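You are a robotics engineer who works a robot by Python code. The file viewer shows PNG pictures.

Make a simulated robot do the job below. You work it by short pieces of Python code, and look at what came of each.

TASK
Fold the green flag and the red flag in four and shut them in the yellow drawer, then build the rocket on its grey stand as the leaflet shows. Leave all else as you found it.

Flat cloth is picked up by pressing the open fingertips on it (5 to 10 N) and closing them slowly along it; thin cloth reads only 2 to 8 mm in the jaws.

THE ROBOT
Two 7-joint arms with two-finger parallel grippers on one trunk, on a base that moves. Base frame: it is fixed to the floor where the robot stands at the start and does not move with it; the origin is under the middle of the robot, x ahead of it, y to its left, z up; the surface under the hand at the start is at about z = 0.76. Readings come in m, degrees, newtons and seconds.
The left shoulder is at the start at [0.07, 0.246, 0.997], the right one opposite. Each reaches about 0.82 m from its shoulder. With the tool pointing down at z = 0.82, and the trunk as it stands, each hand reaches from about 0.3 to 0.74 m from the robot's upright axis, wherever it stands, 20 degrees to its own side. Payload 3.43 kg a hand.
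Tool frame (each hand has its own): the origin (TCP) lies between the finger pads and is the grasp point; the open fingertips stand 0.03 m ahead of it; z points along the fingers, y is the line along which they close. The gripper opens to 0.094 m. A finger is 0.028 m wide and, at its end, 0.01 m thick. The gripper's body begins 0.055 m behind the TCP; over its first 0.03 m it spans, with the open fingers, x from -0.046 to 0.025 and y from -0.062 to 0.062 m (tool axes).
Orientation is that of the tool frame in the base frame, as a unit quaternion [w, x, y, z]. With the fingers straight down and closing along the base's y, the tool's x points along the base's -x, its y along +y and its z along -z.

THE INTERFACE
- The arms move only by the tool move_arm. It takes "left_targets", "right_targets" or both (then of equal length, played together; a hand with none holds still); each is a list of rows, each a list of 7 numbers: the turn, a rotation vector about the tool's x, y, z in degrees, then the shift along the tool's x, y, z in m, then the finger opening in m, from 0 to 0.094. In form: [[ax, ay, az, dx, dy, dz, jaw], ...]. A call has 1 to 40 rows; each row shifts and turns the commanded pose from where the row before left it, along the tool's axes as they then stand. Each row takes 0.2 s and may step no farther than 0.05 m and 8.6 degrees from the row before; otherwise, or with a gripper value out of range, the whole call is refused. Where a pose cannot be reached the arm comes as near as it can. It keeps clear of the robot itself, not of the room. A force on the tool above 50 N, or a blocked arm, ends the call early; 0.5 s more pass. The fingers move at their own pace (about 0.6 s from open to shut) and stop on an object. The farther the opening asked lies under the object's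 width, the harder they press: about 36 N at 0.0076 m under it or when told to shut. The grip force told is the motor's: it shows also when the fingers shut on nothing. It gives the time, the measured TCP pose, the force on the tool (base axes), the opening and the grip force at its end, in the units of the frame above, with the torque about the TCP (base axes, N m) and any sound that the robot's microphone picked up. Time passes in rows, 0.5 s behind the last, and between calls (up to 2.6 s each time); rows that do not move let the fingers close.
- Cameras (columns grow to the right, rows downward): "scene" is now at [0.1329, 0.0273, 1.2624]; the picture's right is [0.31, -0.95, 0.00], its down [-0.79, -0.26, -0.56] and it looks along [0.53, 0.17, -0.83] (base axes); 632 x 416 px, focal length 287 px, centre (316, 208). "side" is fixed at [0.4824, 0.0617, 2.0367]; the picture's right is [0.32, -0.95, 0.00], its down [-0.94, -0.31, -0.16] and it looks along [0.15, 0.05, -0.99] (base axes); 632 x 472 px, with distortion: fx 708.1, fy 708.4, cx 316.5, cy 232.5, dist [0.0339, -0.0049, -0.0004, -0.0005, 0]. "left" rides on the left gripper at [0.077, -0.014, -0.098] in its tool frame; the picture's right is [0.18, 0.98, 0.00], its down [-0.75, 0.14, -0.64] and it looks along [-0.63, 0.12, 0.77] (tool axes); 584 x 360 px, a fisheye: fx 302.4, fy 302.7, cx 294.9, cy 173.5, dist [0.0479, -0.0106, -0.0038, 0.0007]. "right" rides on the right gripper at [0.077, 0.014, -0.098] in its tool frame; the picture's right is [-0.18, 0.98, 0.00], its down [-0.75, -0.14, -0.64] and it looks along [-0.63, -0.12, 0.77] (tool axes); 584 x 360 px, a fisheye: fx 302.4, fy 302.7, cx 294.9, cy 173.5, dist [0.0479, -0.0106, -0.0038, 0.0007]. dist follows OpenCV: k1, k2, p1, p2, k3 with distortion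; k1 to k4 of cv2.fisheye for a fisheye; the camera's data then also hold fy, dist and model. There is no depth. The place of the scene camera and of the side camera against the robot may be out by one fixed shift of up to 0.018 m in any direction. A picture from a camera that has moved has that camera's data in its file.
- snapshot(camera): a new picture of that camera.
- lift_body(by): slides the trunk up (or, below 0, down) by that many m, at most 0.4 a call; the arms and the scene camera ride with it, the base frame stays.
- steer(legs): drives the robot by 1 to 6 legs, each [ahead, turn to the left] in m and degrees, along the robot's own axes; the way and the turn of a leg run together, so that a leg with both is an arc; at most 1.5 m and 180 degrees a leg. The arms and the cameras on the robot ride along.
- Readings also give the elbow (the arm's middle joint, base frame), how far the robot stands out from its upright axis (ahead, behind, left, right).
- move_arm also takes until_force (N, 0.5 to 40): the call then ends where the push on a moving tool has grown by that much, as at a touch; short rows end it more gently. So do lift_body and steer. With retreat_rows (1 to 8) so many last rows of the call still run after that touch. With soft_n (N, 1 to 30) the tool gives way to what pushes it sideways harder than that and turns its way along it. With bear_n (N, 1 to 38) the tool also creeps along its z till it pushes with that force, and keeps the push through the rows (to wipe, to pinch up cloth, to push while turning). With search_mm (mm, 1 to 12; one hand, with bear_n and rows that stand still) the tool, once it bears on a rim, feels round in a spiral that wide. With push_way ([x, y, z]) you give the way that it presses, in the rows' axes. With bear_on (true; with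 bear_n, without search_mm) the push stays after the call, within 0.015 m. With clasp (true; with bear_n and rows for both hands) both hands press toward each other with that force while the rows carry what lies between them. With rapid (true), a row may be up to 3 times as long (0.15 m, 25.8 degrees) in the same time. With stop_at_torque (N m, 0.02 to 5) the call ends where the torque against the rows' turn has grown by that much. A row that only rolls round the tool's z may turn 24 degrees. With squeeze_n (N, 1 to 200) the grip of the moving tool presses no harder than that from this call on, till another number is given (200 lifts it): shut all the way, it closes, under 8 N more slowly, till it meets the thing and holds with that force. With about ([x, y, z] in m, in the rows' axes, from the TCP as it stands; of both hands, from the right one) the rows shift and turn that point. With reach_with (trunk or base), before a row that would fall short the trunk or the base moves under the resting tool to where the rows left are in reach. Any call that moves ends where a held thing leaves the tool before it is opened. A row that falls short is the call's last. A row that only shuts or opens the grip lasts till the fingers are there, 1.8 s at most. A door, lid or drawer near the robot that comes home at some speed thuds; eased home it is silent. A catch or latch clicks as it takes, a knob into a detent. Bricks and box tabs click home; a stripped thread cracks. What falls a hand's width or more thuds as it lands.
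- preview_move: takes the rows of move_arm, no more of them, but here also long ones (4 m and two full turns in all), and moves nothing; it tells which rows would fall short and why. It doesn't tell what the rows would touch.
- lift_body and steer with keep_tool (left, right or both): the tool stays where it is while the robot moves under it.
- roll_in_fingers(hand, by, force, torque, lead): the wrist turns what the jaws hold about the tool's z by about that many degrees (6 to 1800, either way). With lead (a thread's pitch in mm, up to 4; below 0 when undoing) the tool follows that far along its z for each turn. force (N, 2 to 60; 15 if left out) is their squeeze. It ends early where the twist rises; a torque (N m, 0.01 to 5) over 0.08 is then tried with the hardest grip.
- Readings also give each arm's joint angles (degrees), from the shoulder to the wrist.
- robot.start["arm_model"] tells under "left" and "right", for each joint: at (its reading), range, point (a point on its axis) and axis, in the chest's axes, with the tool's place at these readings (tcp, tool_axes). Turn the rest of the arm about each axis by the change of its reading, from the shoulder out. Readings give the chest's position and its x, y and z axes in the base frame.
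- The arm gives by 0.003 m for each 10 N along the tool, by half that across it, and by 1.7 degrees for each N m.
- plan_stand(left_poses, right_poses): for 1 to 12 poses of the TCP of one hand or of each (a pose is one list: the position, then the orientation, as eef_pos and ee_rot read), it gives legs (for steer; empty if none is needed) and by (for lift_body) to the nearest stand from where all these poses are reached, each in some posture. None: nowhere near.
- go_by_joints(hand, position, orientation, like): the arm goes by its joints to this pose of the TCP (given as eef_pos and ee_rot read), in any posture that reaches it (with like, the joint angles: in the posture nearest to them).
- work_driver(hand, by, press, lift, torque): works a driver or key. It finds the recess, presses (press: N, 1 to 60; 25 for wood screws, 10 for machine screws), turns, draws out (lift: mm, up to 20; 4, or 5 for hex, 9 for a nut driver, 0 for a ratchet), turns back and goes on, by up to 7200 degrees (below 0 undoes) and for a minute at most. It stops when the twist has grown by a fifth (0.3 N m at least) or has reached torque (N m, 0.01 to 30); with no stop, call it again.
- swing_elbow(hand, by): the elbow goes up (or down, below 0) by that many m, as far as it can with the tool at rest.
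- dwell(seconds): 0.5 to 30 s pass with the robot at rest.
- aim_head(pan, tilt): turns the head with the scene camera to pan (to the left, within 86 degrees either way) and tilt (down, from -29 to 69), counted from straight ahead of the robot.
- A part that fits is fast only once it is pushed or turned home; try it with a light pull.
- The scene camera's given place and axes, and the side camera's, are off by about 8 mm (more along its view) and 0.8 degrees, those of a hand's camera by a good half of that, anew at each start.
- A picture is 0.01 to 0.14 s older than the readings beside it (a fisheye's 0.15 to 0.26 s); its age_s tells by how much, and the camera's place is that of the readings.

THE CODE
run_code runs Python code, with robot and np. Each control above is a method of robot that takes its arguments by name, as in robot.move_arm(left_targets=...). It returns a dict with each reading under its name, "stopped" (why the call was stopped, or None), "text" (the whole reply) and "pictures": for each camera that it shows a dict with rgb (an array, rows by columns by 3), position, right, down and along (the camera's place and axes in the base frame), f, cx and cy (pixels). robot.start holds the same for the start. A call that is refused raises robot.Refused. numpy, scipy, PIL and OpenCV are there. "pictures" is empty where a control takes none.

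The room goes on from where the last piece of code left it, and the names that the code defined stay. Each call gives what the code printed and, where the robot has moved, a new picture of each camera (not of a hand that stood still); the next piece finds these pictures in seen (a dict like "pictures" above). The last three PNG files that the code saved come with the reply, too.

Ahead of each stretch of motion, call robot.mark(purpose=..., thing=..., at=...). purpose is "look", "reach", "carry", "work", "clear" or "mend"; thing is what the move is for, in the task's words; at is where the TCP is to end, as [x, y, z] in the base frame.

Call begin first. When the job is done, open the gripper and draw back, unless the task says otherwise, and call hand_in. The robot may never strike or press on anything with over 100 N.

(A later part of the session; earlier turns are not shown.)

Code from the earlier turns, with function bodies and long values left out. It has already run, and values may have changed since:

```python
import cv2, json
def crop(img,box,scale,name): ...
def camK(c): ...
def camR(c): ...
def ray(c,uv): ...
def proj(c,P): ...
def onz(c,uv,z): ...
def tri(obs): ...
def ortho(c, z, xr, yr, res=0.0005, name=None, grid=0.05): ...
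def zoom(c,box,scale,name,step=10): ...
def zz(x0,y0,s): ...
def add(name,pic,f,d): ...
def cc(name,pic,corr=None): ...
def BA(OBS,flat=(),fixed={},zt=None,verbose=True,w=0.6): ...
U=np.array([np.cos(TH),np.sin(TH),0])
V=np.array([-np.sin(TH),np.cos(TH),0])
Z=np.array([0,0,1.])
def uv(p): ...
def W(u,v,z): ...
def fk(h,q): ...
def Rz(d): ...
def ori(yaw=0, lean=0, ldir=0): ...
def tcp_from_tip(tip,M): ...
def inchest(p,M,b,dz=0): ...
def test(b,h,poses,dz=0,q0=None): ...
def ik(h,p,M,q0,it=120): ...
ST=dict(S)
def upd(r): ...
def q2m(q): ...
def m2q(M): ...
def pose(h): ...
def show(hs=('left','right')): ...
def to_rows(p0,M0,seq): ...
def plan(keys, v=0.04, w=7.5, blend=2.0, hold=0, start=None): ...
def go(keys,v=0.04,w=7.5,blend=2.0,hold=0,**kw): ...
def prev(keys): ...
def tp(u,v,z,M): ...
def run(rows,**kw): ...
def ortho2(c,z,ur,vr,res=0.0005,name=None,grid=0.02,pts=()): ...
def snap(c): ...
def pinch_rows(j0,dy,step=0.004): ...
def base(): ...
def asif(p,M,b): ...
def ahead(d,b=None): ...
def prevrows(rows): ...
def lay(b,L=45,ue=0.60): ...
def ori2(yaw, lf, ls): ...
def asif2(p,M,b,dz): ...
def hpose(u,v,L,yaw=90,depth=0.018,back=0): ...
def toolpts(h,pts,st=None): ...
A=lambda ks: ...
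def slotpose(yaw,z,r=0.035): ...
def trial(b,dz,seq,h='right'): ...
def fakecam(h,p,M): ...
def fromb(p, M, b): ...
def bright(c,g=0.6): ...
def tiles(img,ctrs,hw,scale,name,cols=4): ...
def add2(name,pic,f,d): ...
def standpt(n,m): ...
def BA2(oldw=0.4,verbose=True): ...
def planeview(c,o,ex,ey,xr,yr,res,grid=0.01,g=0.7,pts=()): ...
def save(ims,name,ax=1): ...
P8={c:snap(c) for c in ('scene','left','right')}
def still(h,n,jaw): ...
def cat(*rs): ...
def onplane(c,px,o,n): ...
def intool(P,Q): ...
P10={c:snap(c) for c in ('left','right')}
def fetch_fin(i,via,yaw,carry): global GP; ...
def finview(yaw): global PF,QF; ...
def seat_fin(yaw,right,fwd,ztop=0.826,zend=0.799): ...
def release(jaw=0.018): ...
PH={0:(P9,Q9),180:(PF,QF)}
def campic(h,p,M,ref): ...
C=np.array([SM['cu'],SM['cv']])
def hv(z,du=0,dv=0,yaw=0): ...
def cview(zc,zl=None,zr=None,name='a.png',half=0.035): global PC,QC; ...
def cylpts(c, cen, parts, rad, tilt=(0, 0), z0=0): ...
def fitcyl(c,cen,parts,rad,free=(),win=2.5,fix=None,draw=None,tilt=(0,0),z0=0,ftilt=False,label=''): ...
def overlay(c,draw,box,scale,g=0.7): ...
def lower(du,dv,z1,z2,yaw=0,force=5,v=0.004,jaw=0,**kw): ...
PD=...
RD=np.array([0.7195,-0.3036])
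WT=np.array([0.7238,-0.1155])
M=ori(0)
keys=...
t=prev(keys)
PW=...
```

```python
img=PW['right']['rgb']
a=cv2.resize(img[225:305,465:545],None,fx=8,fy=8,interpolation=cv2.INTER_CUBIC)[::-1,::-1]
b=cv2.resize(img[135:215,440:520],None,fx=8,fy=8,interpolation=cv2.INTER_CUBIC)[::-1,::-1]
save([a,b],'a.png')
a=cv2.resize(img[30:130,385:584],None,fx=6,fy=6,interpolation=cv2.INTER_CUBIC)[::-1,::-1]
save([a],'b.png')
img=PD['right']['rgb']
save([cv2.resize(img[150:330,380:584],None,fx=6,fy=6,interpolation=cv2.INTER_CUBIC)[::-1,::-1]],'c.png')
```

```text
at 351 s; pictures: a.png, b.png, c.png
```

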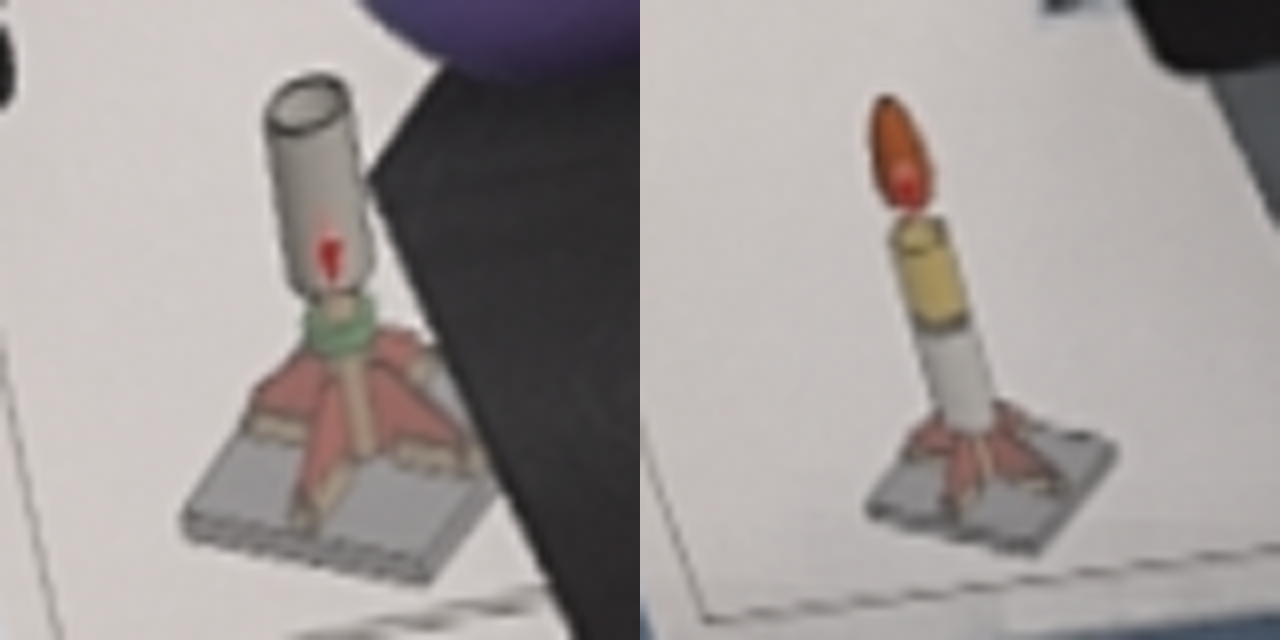

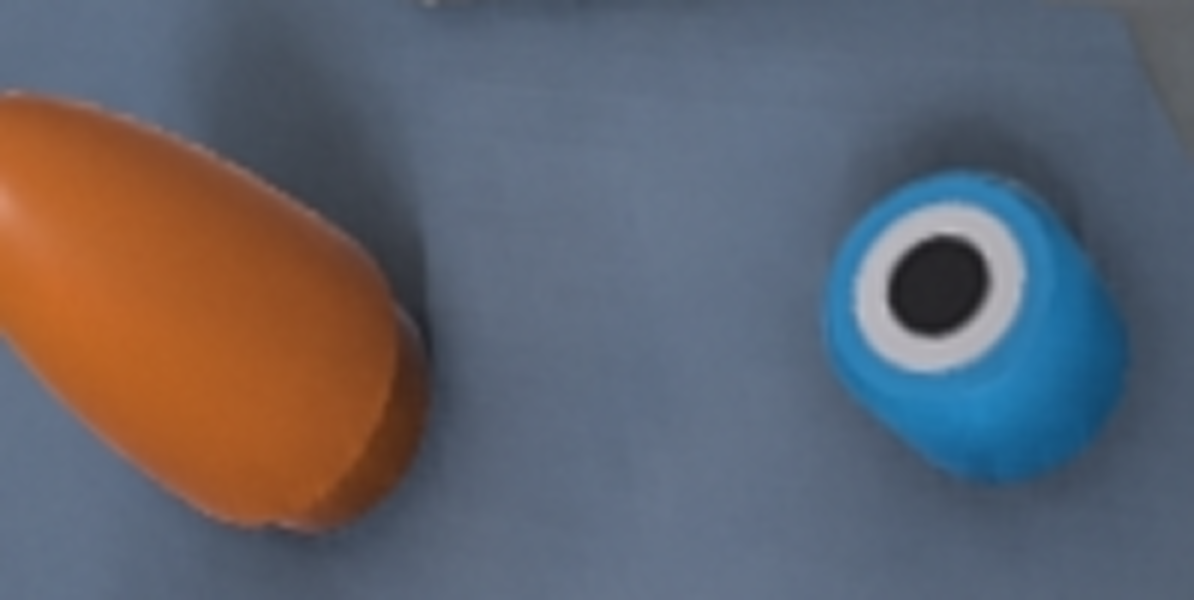

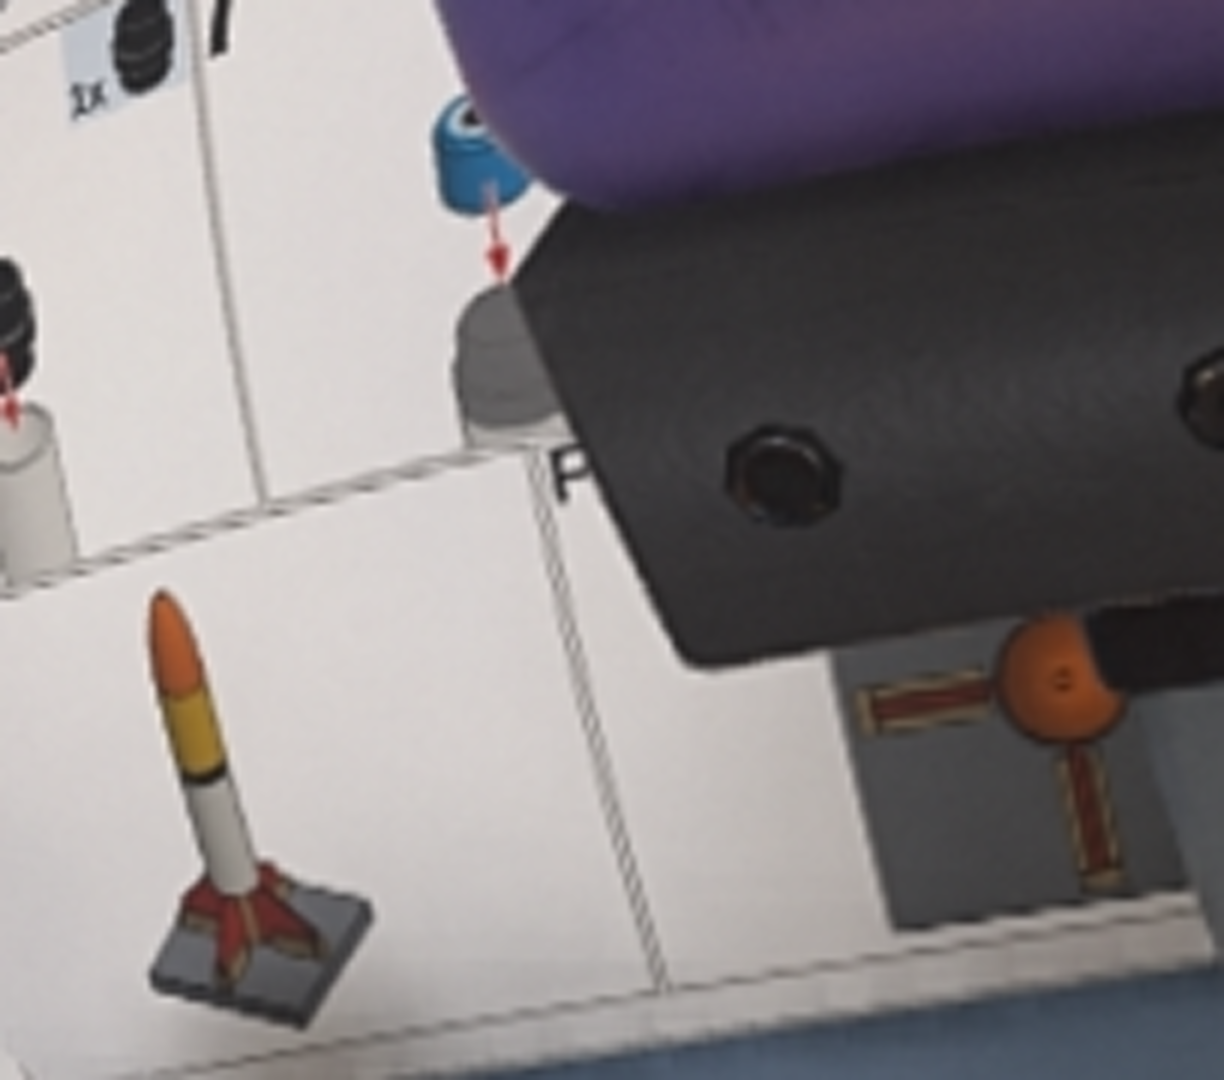

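```python
WT=np.array([0.7248,-0.1147]); M=ori(0)
r=go({'right':[(*tp(*WT,0.836,M),0.064)]},v=0.012,blend=1.2,hold=1); show(['right'])
r=run(still('right',1,0.0),squeeze_n=22); show(['right']); GP=pose('right')
if 0.046<ST['right_opening']<0.053:
    robot.mark(purpose='carry',thing='white tube',at=list(hv(0.908)[0]))
    r=go({'right':[(*tp(0.72,-0.112,0.92,M),0),(*tp(0.65,-0.05,0.995,M),0),(*hv(1.005,0.0,-0.002),0),(*hv(0.985,-0.001,0.0005),0),(*hv(0.946,-0.0015,0.0007),0)]},v=[0.03,0.04,0.035,0.012,0.012],blend=1.5,hold=1); show(['right'])
    cview(0.860,zl=(0.82,0.95),zr=0.870,half=0.035)
```

```text
right uvz [ 0.7244 -0.115   0.8661] tip [ 0.7244 -0.1149  0.8361] z [ 0.0002  0.004  -1.    ] y [0.0047 1.     0.004 ] F [-0.1  0.   0.2] T [-0.01 -0.01  0.  ] jaw 0.0642 0.1 q [103.5, 6.0, 62.8, 62.6, -39.2, -88.6, 56.3] elb [ 0.4291 -0.2557  1.134 ]
t 352.0 stopped None base [0.17, 0.1147, -15.6] chest z 1.0791
  >> left_mean force: [2.17, -2.52, 0.74] | right_mean force: [-0.03, 0.12, 0.39]
right uvz [ 0.7246 -0.1146  0.8656] tip [ 0.7245 -0.1145  0.8356] z [-0.0019  0.0021 -1.    ] y [0.0047 1.     0.0021] F [0.  0.  0.6] T [-0.06  0.02  0.  ] jaw 0.048 20.5 q [103.5, 5.9, 62.8, 62.5, -39.2, -88.5, 56.3] elb [ 0.4292 -0.2547  1.134 ]
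t 353.1 stopped None base [0.17, 0.1147, -15.6] chest z 1.0791
right uvz [0.563  0.0459 0.975 ] tip [0.5632 0.046  0.945 ] z [ 0.0061  0.0018 -1.    ] y [-0.0013  1.      0.0018] F [-0.2 -0.5  0.2] T [ 0.06 -0.01  0.  ] jaw 0.048 20.1 q [127.5, 4.1, 70.8, 98.0, -28.6, -85.7, 86.5] elb [ 0.387  -0.2285  1.249 ]
t 356.9 stopped None base [0.17, 0.1147, -15.6] chest z 1.0799
tip du -0.0018 dv 0.0012 z 0.9450 axis [ 0.0061  0.0018 -1.    ]
at 357 s; pictures: scene, right, side, a.png
```

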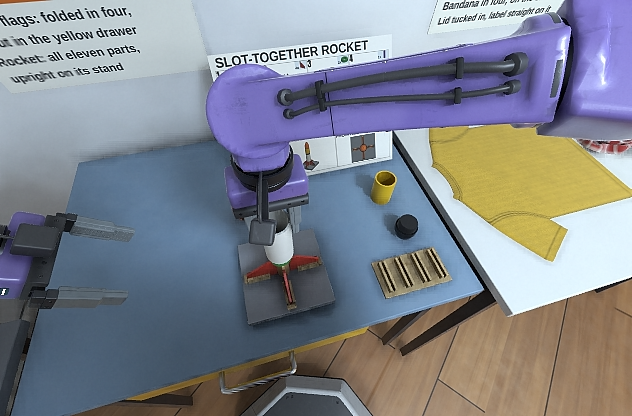

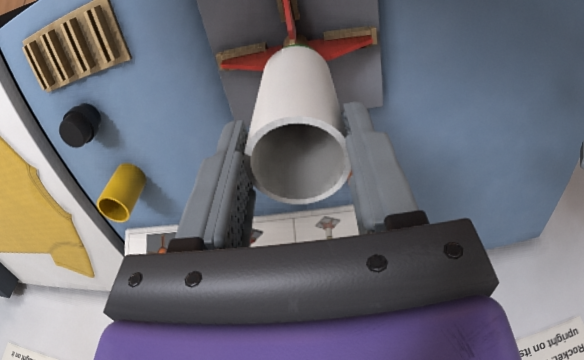

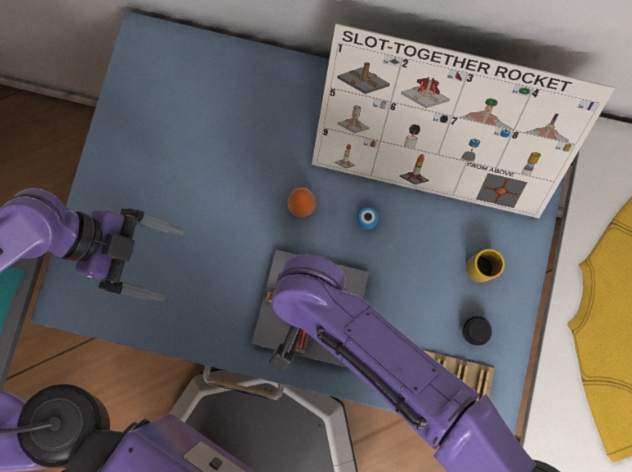

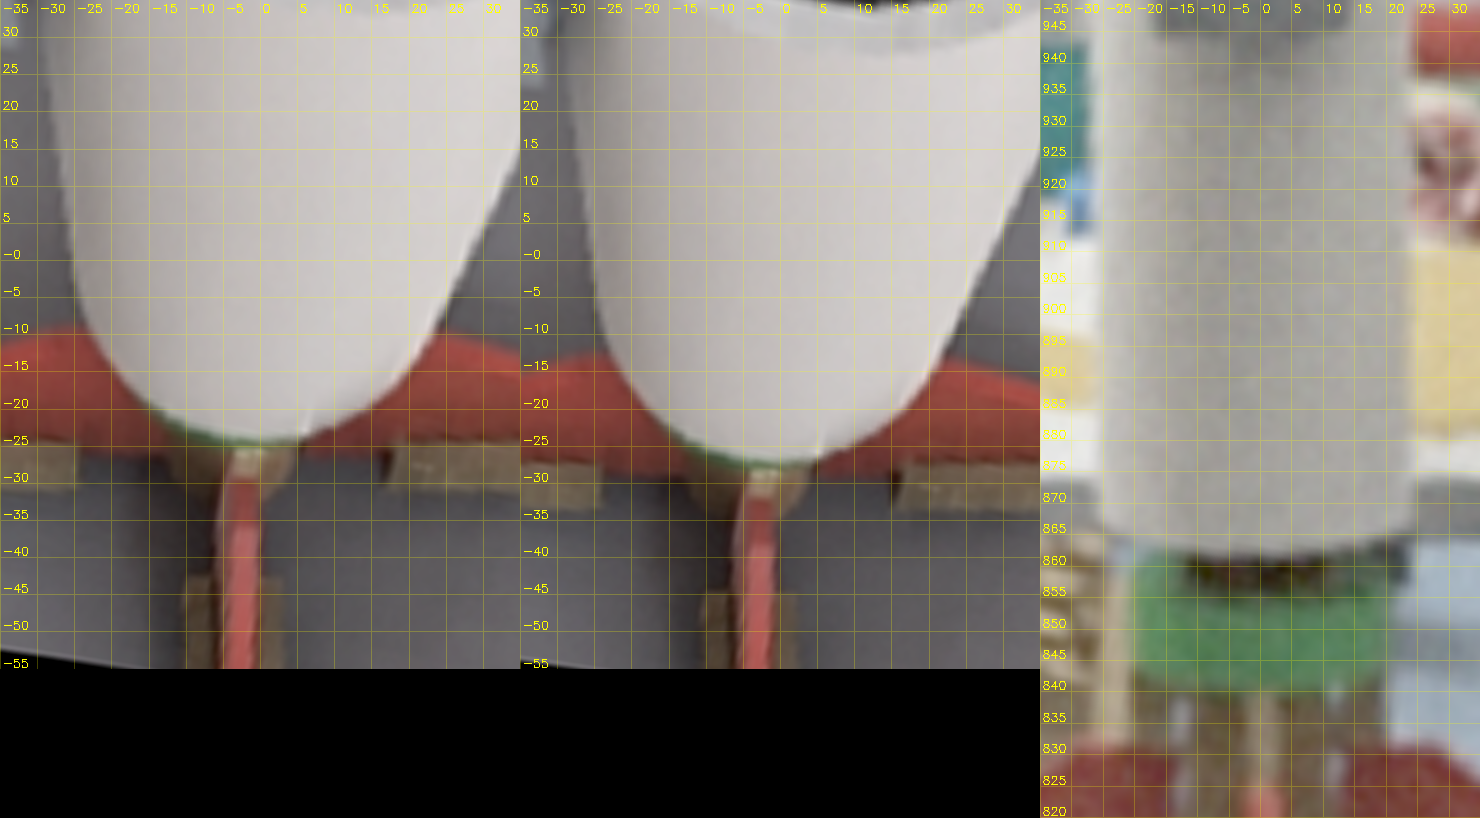

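```python
cr=cc('right',PC['right']); cl=cc('left',PC['left']); d1=[];d2=[]
zb=0.945-(0.8356-0.760); ztp=zb+0.0977
xw=fitcyl(cr,C,[('rim',ztp,'i',-180,180),('rim',zb,'o',115,245),('sil',zb+0.005,zb+0.06,'o',1),('sil',zb+0.005,zb+0.06,'o',-1)],dict(o=0.0251,i=0.02175),draw=d1,label='white R (bottom)',ftilt=True,z0=zb,win=3)
fitcyl(cl,C,[('sil',zb+0.002,zb+0.07,'o',1),('sil',zb+0.002,zb+0.07,'o',-1)],dict(o=0.025),free=('o',),fix='v',draw=d2,label='white L',ftilt=True,z0=zb)
fitcyl(cl,C,[('sil',0.848,0.858,'o',1),('sil',0.848,0.858,'o',-1)],dict(o=0.0205),free=('o',),fix='v',draw=d2,label='ring L')
save([overlay(cr,d1,(235,0,365,215),4),overlay(cl,d2,(245,80,315,185),8)],'a.png')
save([planeview(cr,W(C[0],C[1],0.832),-V,U,(-0.05,0.05),(-0.05,0.02),0.0001,grid=0.005)],'b.png')
```

```text
white R (bottom) u 0.5638 v 0.0450 (rel C -1.25 0.28 mm) {} ('tilt', array([0.07, 0.14])) rms 0.50
white L u 0.5643 v 0.0447 (rel C -0.76 -0.00 mm) {'o': np.float64(24.38)} ('tilt', array([-1.14, 14.32])) rms 0.41
ring L u 0.5651 v 0.0447 (rel C 0.08 0.00 mm) {'o': np.float64(20.53)}  rms 0.51
at 357 s; pictures: a.png, b.png
```

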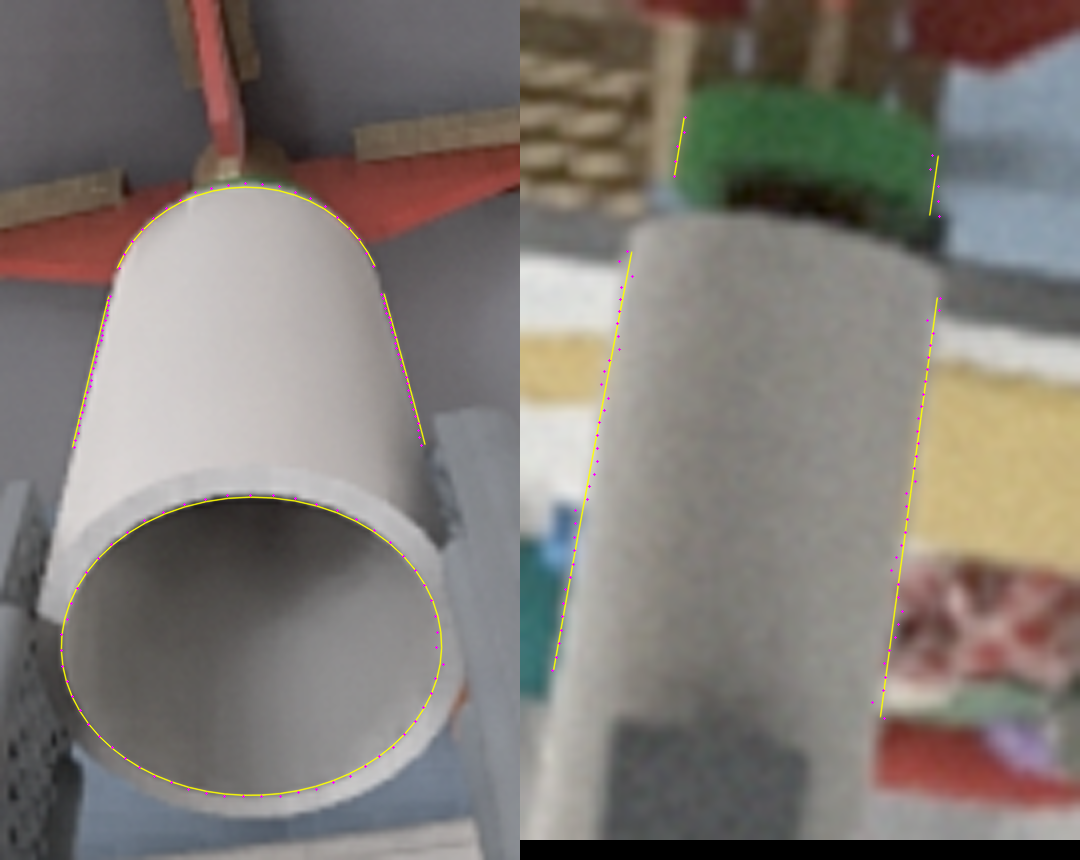

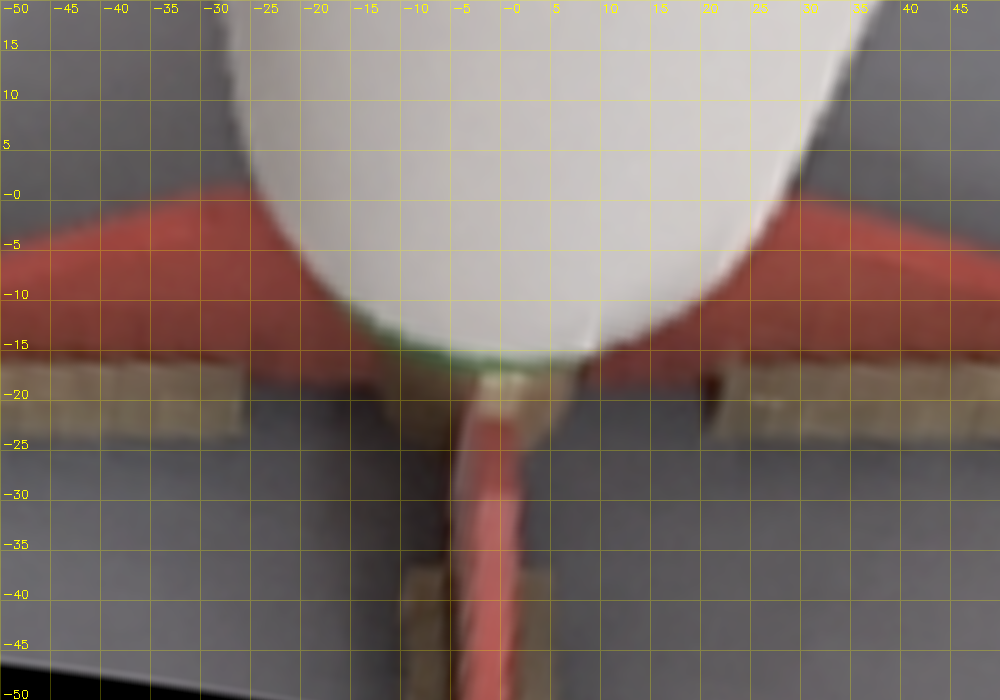

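```python
r=lower(-0.0012,0.0013,0.941,0.902,force=8,v=0.0035)
cview(0.832,zl=(0.80,0.95),half=0.04)
```

```text
>> stopped in row 14 (right hand): the force on the tool changed by as much as was asked; the commanded pose now lies on the row's line, as far along as the tool got
STOPPED stopped in row 14 (right hand): the force on the tool changed by as much as was asked; the commanded pose now lies on the row's line, as far along as the tool got
tip du -0.0011 dv 0.0009 z 0.9087 axis [-0.0021 -0.0019 -1.    ] F [ 0.1 -0.   2. ] T [-0.02 -0.02  0.03] jaw 0.048 t 360.3
tip du -0.0011 dv 0.0009 z 0.9087 axis [-0.0021 -0.0019 -1.    ]
at 360 s; pictures: scene, right, side, a.png
```

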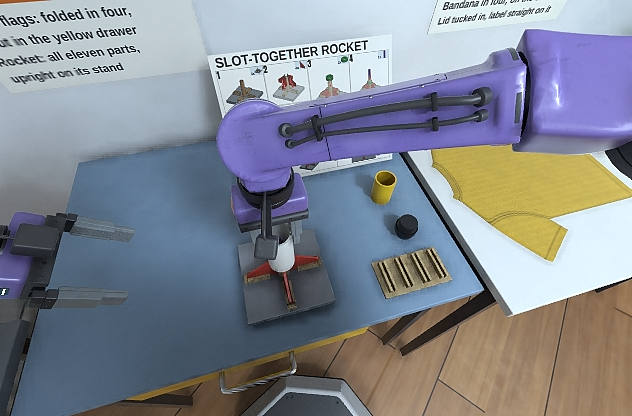

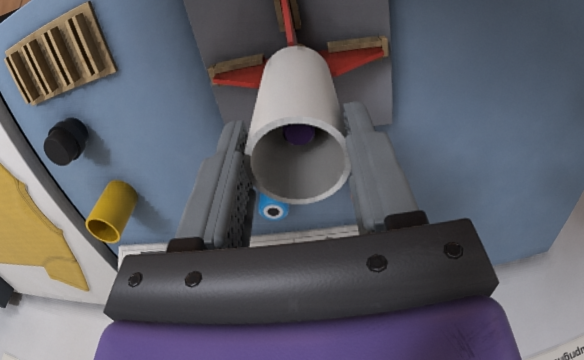

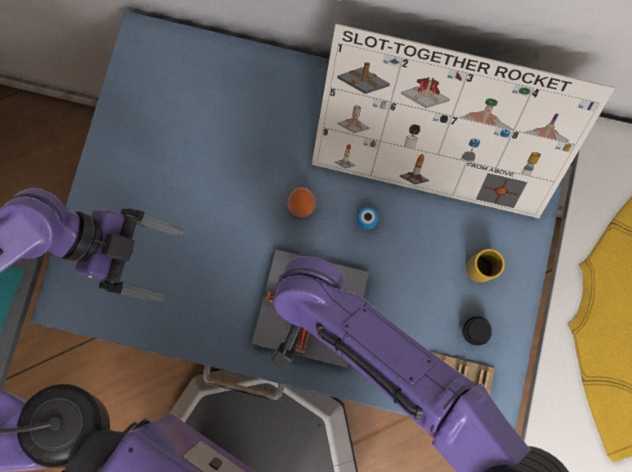

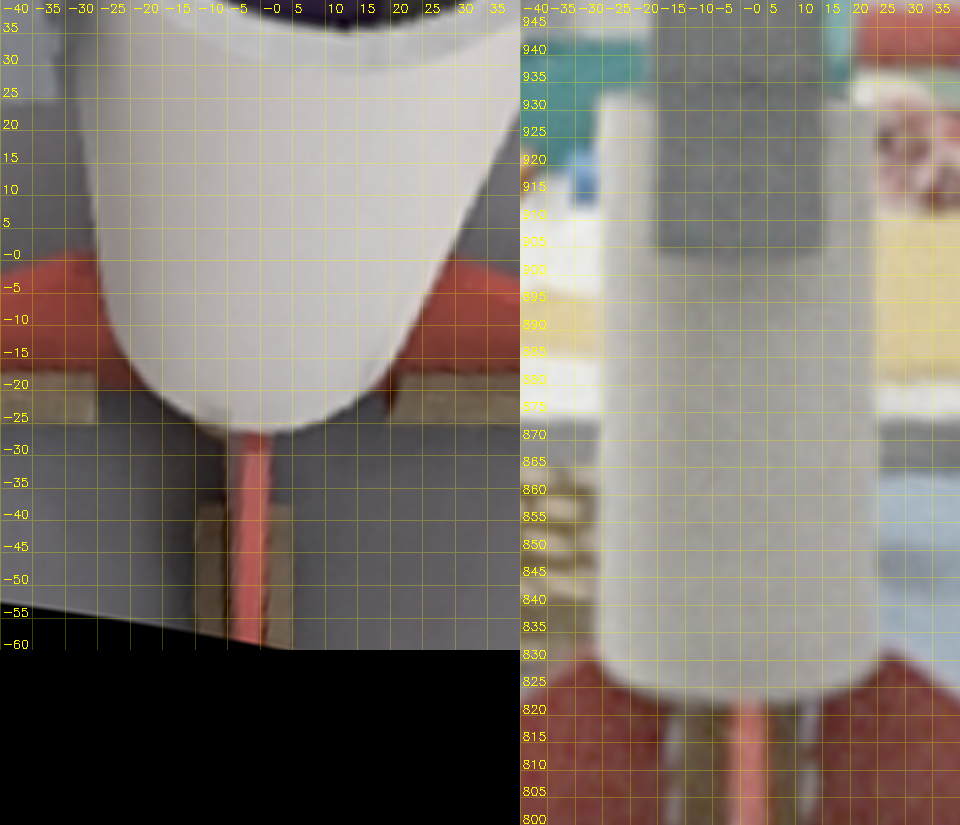

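```python
BK=np.array([0.5910,-0.2420]); M=ori(0)
keys={'right':[(*hv(0.95,-0.0011,0.0009),0.066),(*tp(0.57,-0.03,0.955,M),0.066),(*tp(0.59,-0.22,0.88,M),0.062),(*tp(*BK,0.85,M),0.062),(*tp(*BK,0.822,M),0.062)]}
t=prev(keys); print(t)
if 'every row' in t:
    robot.mark(purpose='clear',thing='white tube',at=list(keys['right'][0][0])); release(0.066)
    robot.mark(purpose='reach',thing='black coupler',at=list(tp(*BK,0.79,M)[0]))
    r=go(keys,v=[0.022,0.04,0.045,0.03,0.015],w=8,blend=1.5,hold=1); show(['right'])
    PB={c:snap(c) for c in ('left','right','scene')}; QB=pose('right'); cr=cc('right',PB['right']); cl=cc('left',PB['left']); d1=[]
    save([planeview(cr,W(*BK,0.8068),-V,U,(-0.035,0.035),(-0.05,0.03),0.0001,grid=0.005,g=0.45),planeview(cl,W(C[0],C[1],0),U,Z,(-0.05,0.05),(0.80,0.95),0.00019,g=0.5)],'a.png')
    # side views of the coupler from earlier pictures
    ims=[]
    for c_ in (cc('right',PC['right']),cc('right',PH[-90][0]['right']) if 0 else cc('right',P10['right']),cc('right',P8['right'])):
        d=W(*BK,0)-np.array(c_['position'])*[1,1,0]; d/=np.linalg.norm(d); ex=np.cross(d,Z)
        ims.append(planeview(c_,W(*BK,0),ex,Z,(-0.035,0.035),(0.73,0.84),0.00016,grid=0.005,g=0.45))
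    save(ims,'b.png')
```

```text
every row is in reach
  >> left_mean force: [2.08, -2.15, 0.89] | right_mean force: [-0.46, 0.28, 1.04]
right uvz [ 0.5906 -0.2423  0.8522] tip [ 0.5906 -0.2422  0.8222] z [ 0.0001  0.004  -1.    ] y [-0.0013  1.      0.004 ] F [-0.3  0.1  0.6] T [-0.01 -0.03  0.  ] jaw 0.063 0.1 q [112.4, 41.5, 56.4, 102.2, -53.1, -81.9, 56.9] elb [ 0.3115 -0.3933  1.154 ]
t 364.1 stopped None base [0.17, 0.1147, -15.6] chest z 1.0806
at 364 s; pictures: scene, right, side, a.png, b.png
```

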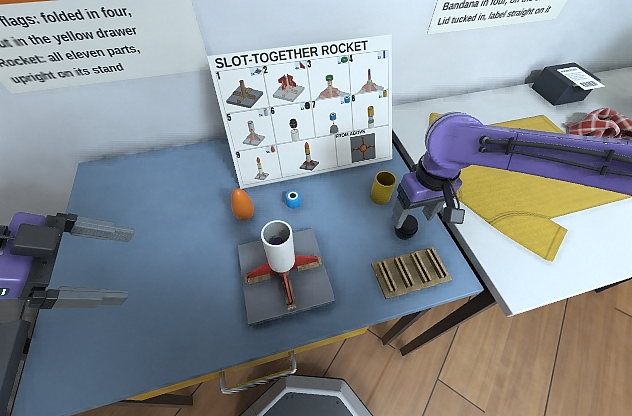

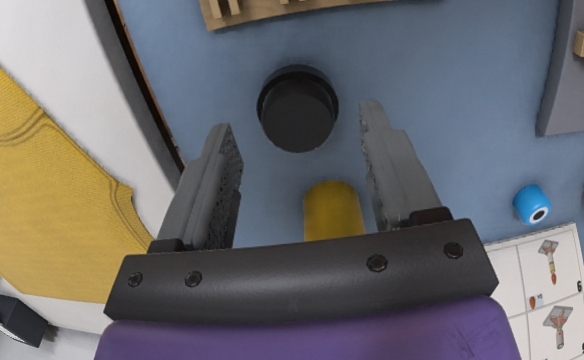

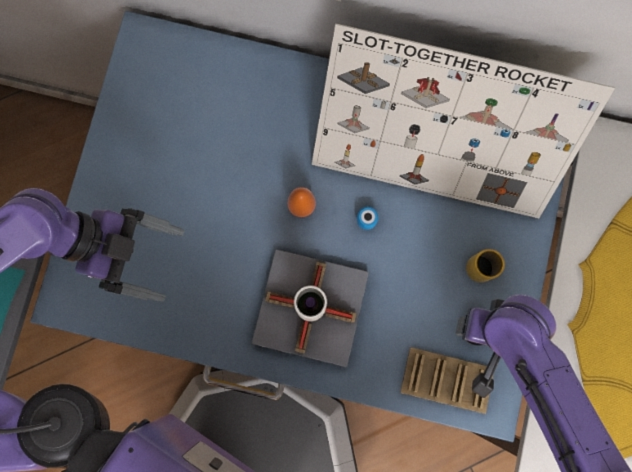

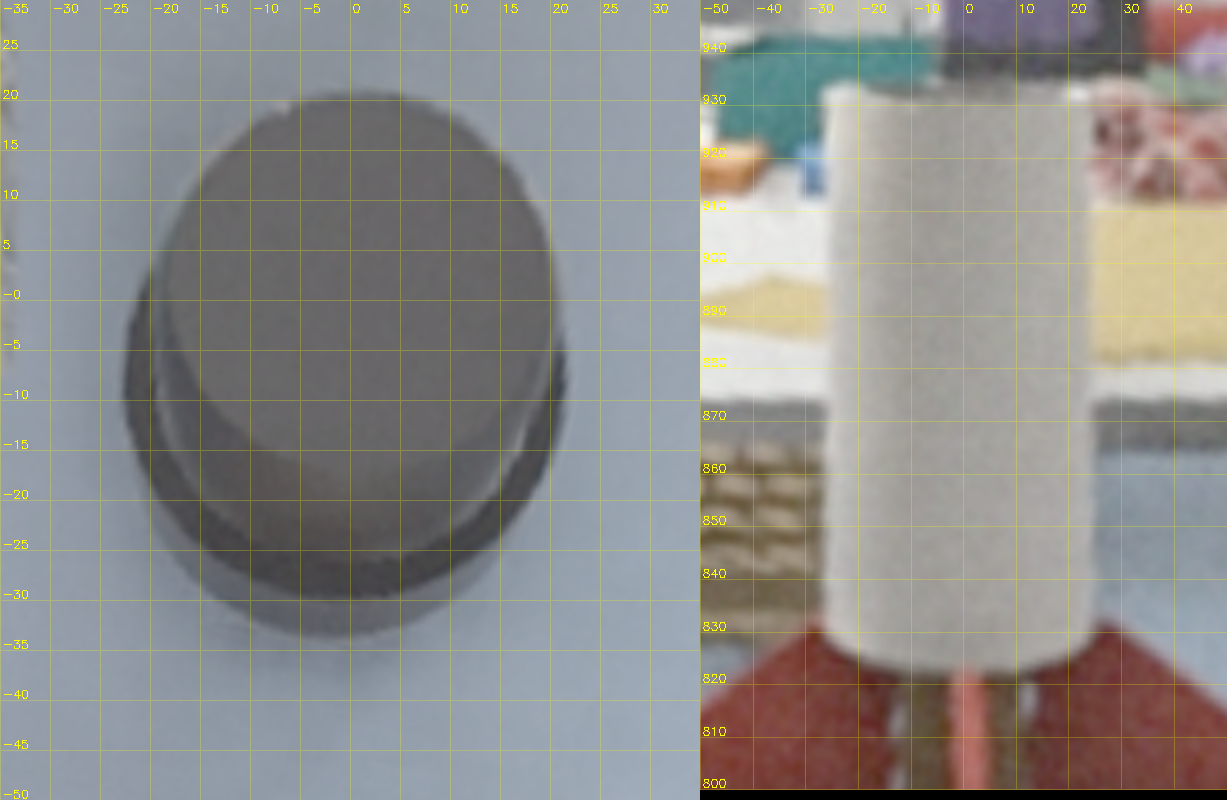

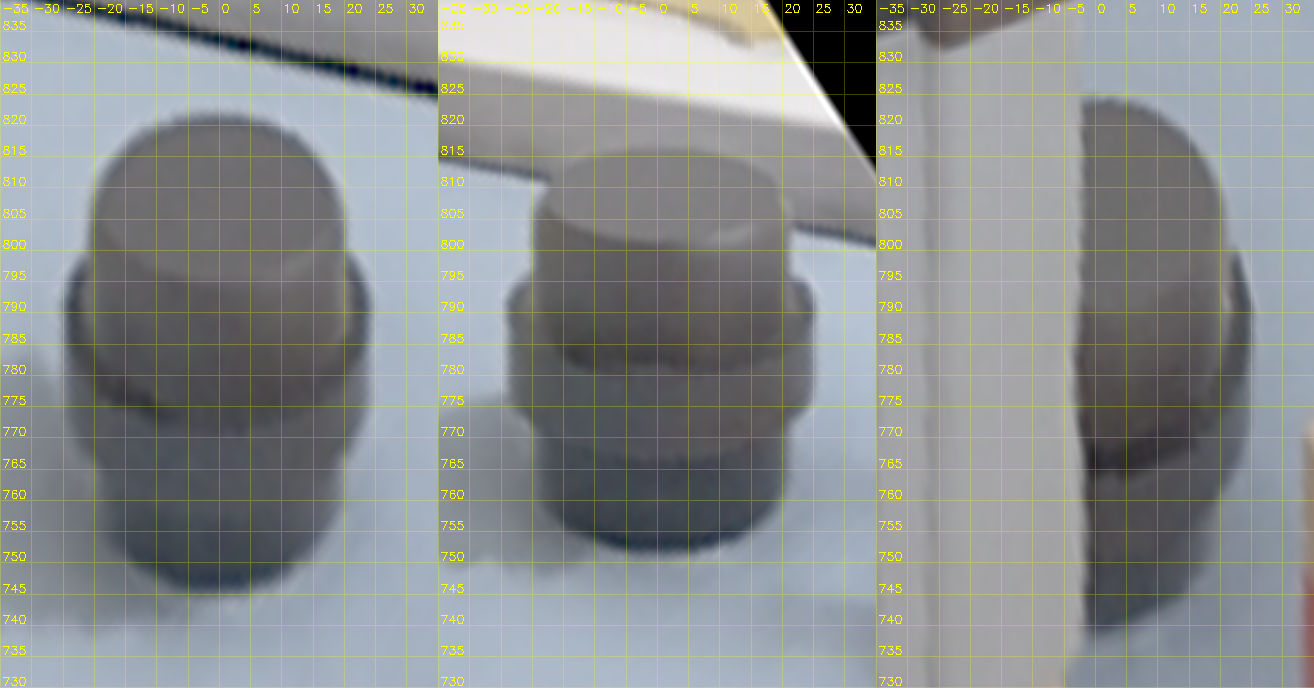

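```python
BK=np.array([0.5920,-0.2427]); M=ori(0)
r=go({'right':[(*tp(*BK,0.7938,M),0.056)]},v=0.012,blend=1.2,hold=1); show(['right'])
r=run(still('right',1,0.0),squeeze_n=25); show(['right']); GP=pose('right')
if 0.036<ST['right_opening']<0.044:
    robot.mark(purpose='carry',thing='black coupler',at=list(hv(0.947)[0]))
    r=go({'right':[(*tp(0.592,-0.238,0.86,M),0),(*tp(0.575,-0.06,0.99,M),0),(*hv(0.995,0.0,-0.005),0),(*hv(0.974,-0.0015,0.0007),0)]},v=[0.03,0.045,0.035,0.012],blend=1.5,hold=1); show(['right'])
    cview(0.931,zl=(0.90,1.0),zr=0.974+0.0147,half=0.035)
```

```text
right uvz [ 0.5919 -0.2429  0.8236] tip [ 0.5919 -0.2431  0.7936] z [-0.0023 -0.0079 -1.    ] y [-0.0013  1.     -0.0079] F [0.1 0.1 0.5] T [-0.02  0.03  0.03] jaw 0.0558 0.1 q [109.7, 39.9, 54.9, 100.9, -56.5, -78.3, 56.2] elb [ 0.3208 -0.39    1.145 ]
t 365.5 stopped None base [0.17, 0.1147, -15.6] chest z 1.0806
  >> left_mean force: [1.81, -2.29, 0.87] | right_mean force: [0.08, 0.17, 0.55]
right uvz [ 0.5922 -0.2428  0.8233] tip [ 0.5921 -0.243   0.7933] z [-0.0043 -0.0078 -1.    ] y [-0.0014  1.     -0.0078] F [0.1 0.3 0.7] T [-0.03  0.    0.03] jaw 0.0396 17.2 q [109.6, 39.9, 54.9, 100.9, -56.5, -78.3, 56.2] elb [ 0.3218 -0.3901  1.144 ]
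t 366.6 stopped None base [0.17, 0.1147, -15.6] chest z 1.0806
right uvz [0.5633 0.0448 1.0055] tip [0.5634 0.0448 0.9755] z [ 0.004  -0.0001 -1.    ] y [-0.0013  1.     -0.0002] F [0.2 0.3 0.3] T [-0.03  0.03  0.02] jaw 0.0396 21.2 q [131.3, 4.4, 71.3, 96.1, -23.0, -88.9, 85.3] elb [ 0.3752 -0.2256  1.265 ]
t 369.9 stopped None base [0.17, 0.1147, -15.6] chest z 1.0798
tip du -0.0016 dv 0.0000 z 0.9755 axis [ 0.004  -0.0001 -1.    ]
at 370 s; pictures: scene, right, side, a.png
```

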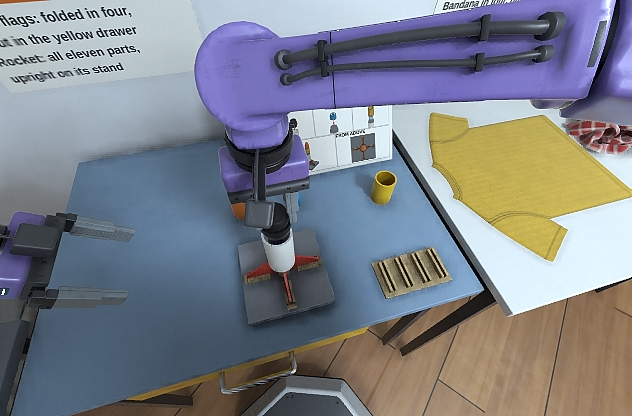

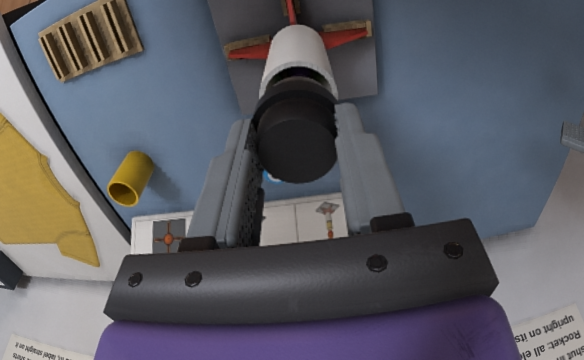

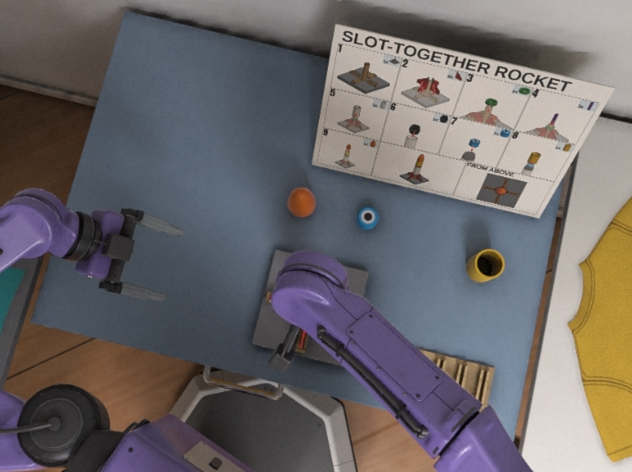

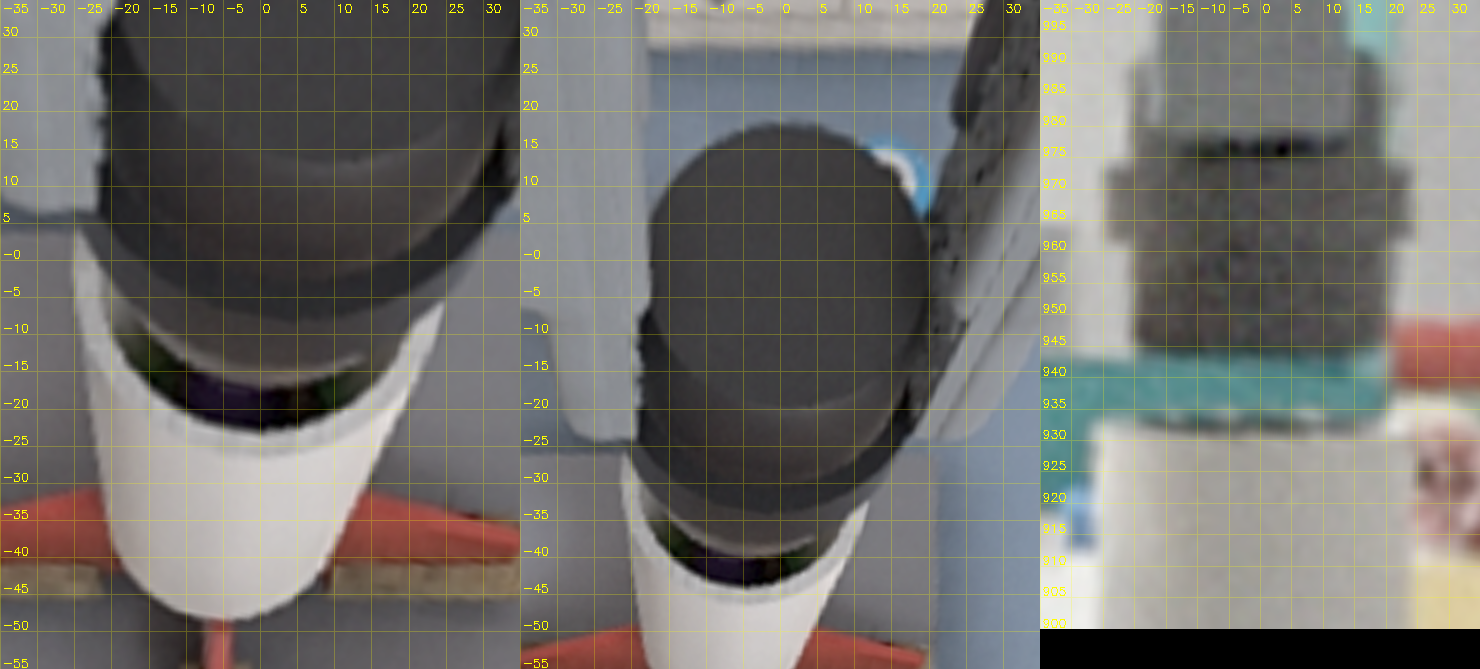

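```python
cr=cc('right',PC['right']); cl=cc('left',PC['left']); d1=[];d2=[]
zb=0.9755-(0.7933-0.760)
fitcyl(cr,C,[('rim',zb+0.0485,'t',-70,70),('rim',zb+0.001,'p',140,220),('rim',zb+0.031,'f',130,230)],dict(t=0.0195,p=0.02,f=0.0248),free=('t','p','f'),fix='u',draw=d1,label='black R',win=3)
fitcyl(cr,C,[('rim',0.931,'i',125,235),('sil',0.85,0.925,'o',1),('sil',0.85,0.925,'o',-1)],dict(o=0.0251,i=0.02175),draw=d1,label='white R',win=3)
fitcyl(cl,C,[('sil',zb+0.003,zb+0.016,'p',1),('sil',zb+0.003,zb+0.016,'p',-1),('sil',zb+0.021,zb+0.029,'f',1),('sil',zb+0.021,zb+0.029,'f',-1)],dict(p=0.0207,f=0.0248),free=('p','f'),fix='v',draw=d2,label='black L')
fitcyl(cl,C,[('sil',0.89,0.93,'o',1),('sil',0.89,0.93,'o',-1)],dict(o=0.025),free=('o',),fix='v',draw=d2,label='white L')
save([overlay(cr,d1,(245,15,350,195),5),overlay(cl,d2,(235,120,305,215),9)],'a.png')
```

```text
black R u 0.5650 v 0.0440 (rel C -0.00 -0.75 mm) {'t': np.float64(17.05), 'p': np.float64(21.78), 'f': np.float64(26.72)}  rms 0.55
white R u 0.5636 v 0.0446 (rel C -1.42 -0.13 mm) {}  rms 0.18
black L u 0.5650 v 0.0447 (rel C -0.07 -0.00 mm) {'p': np.float64(20.55), 'f': np.float64(24.26)}  rms 0.31
white L u 0.5640 v 0.0447 (rel C -1.05 -0.00 mm) {'o': np.float64(24.91)}  rms 0.46
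at 370 s; pictures: a.png
```

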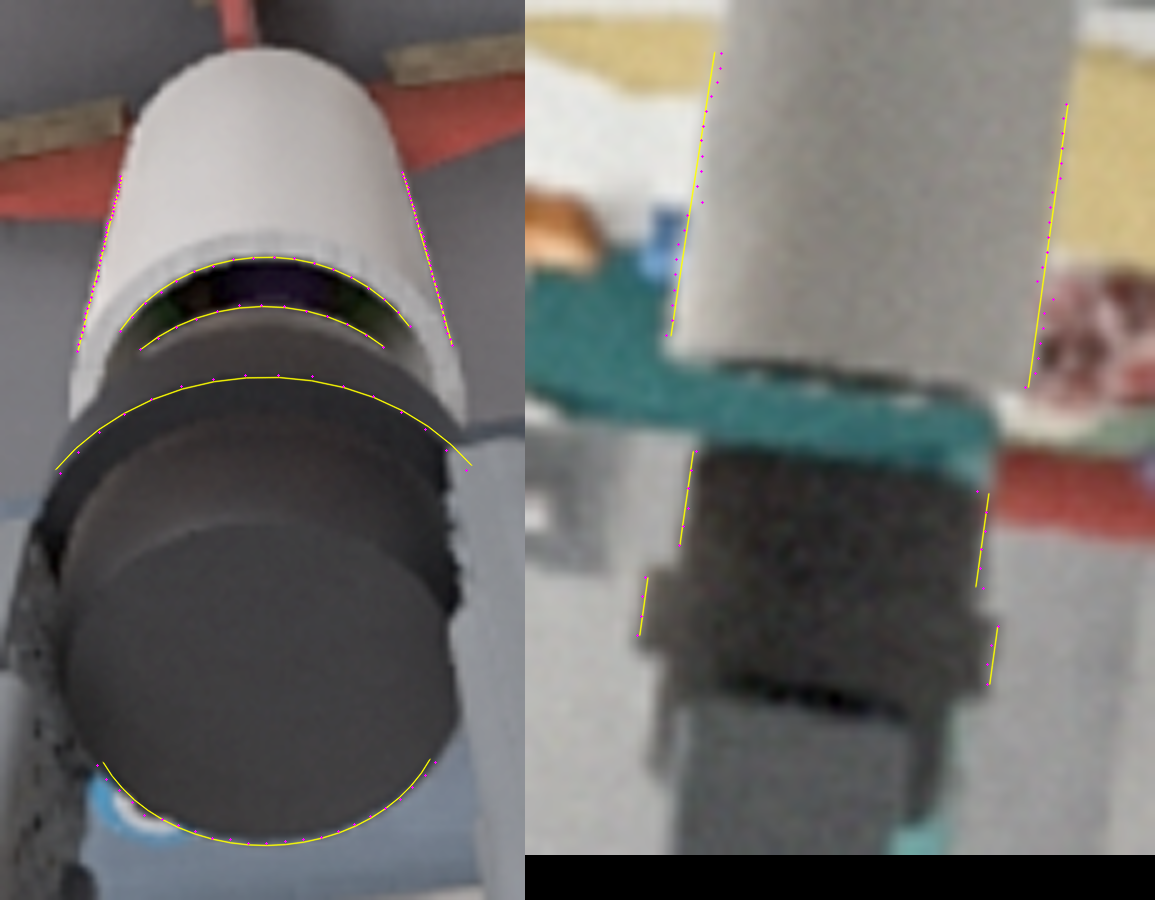

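```python
r=lower(-0.0022,0.0007,0.969,0.941,force=7,v=0.0035)
cview(0.931,zl=(0.90,1.0),half=0.035)
```

```text
>> stopped in row 11 (right hand): the force on the tool changed by as much as was asked; the commanded pose now lies on the row's line, as far along as the tool got
STOPPED stopped in row 11 (right hand): the force on the tool changed by as much as was asked; the commanded pose now lies on the row's line, as far along as the tool got
tip du -0.0025 dv 0.0011 z 0.9478 axis [ 0.0039 -0.0021 -1.    ] F [ 0.1 -0.   2.8] T [-0.11  0.01  0.02] jaw 0.0396 t 372.7
tip du -0.0025 dv 0.0011 z 0.9478 axis [ 0.0039 -0.0021 -1.    ]
at 373 s; pictures: scene, right, side, a.png
```

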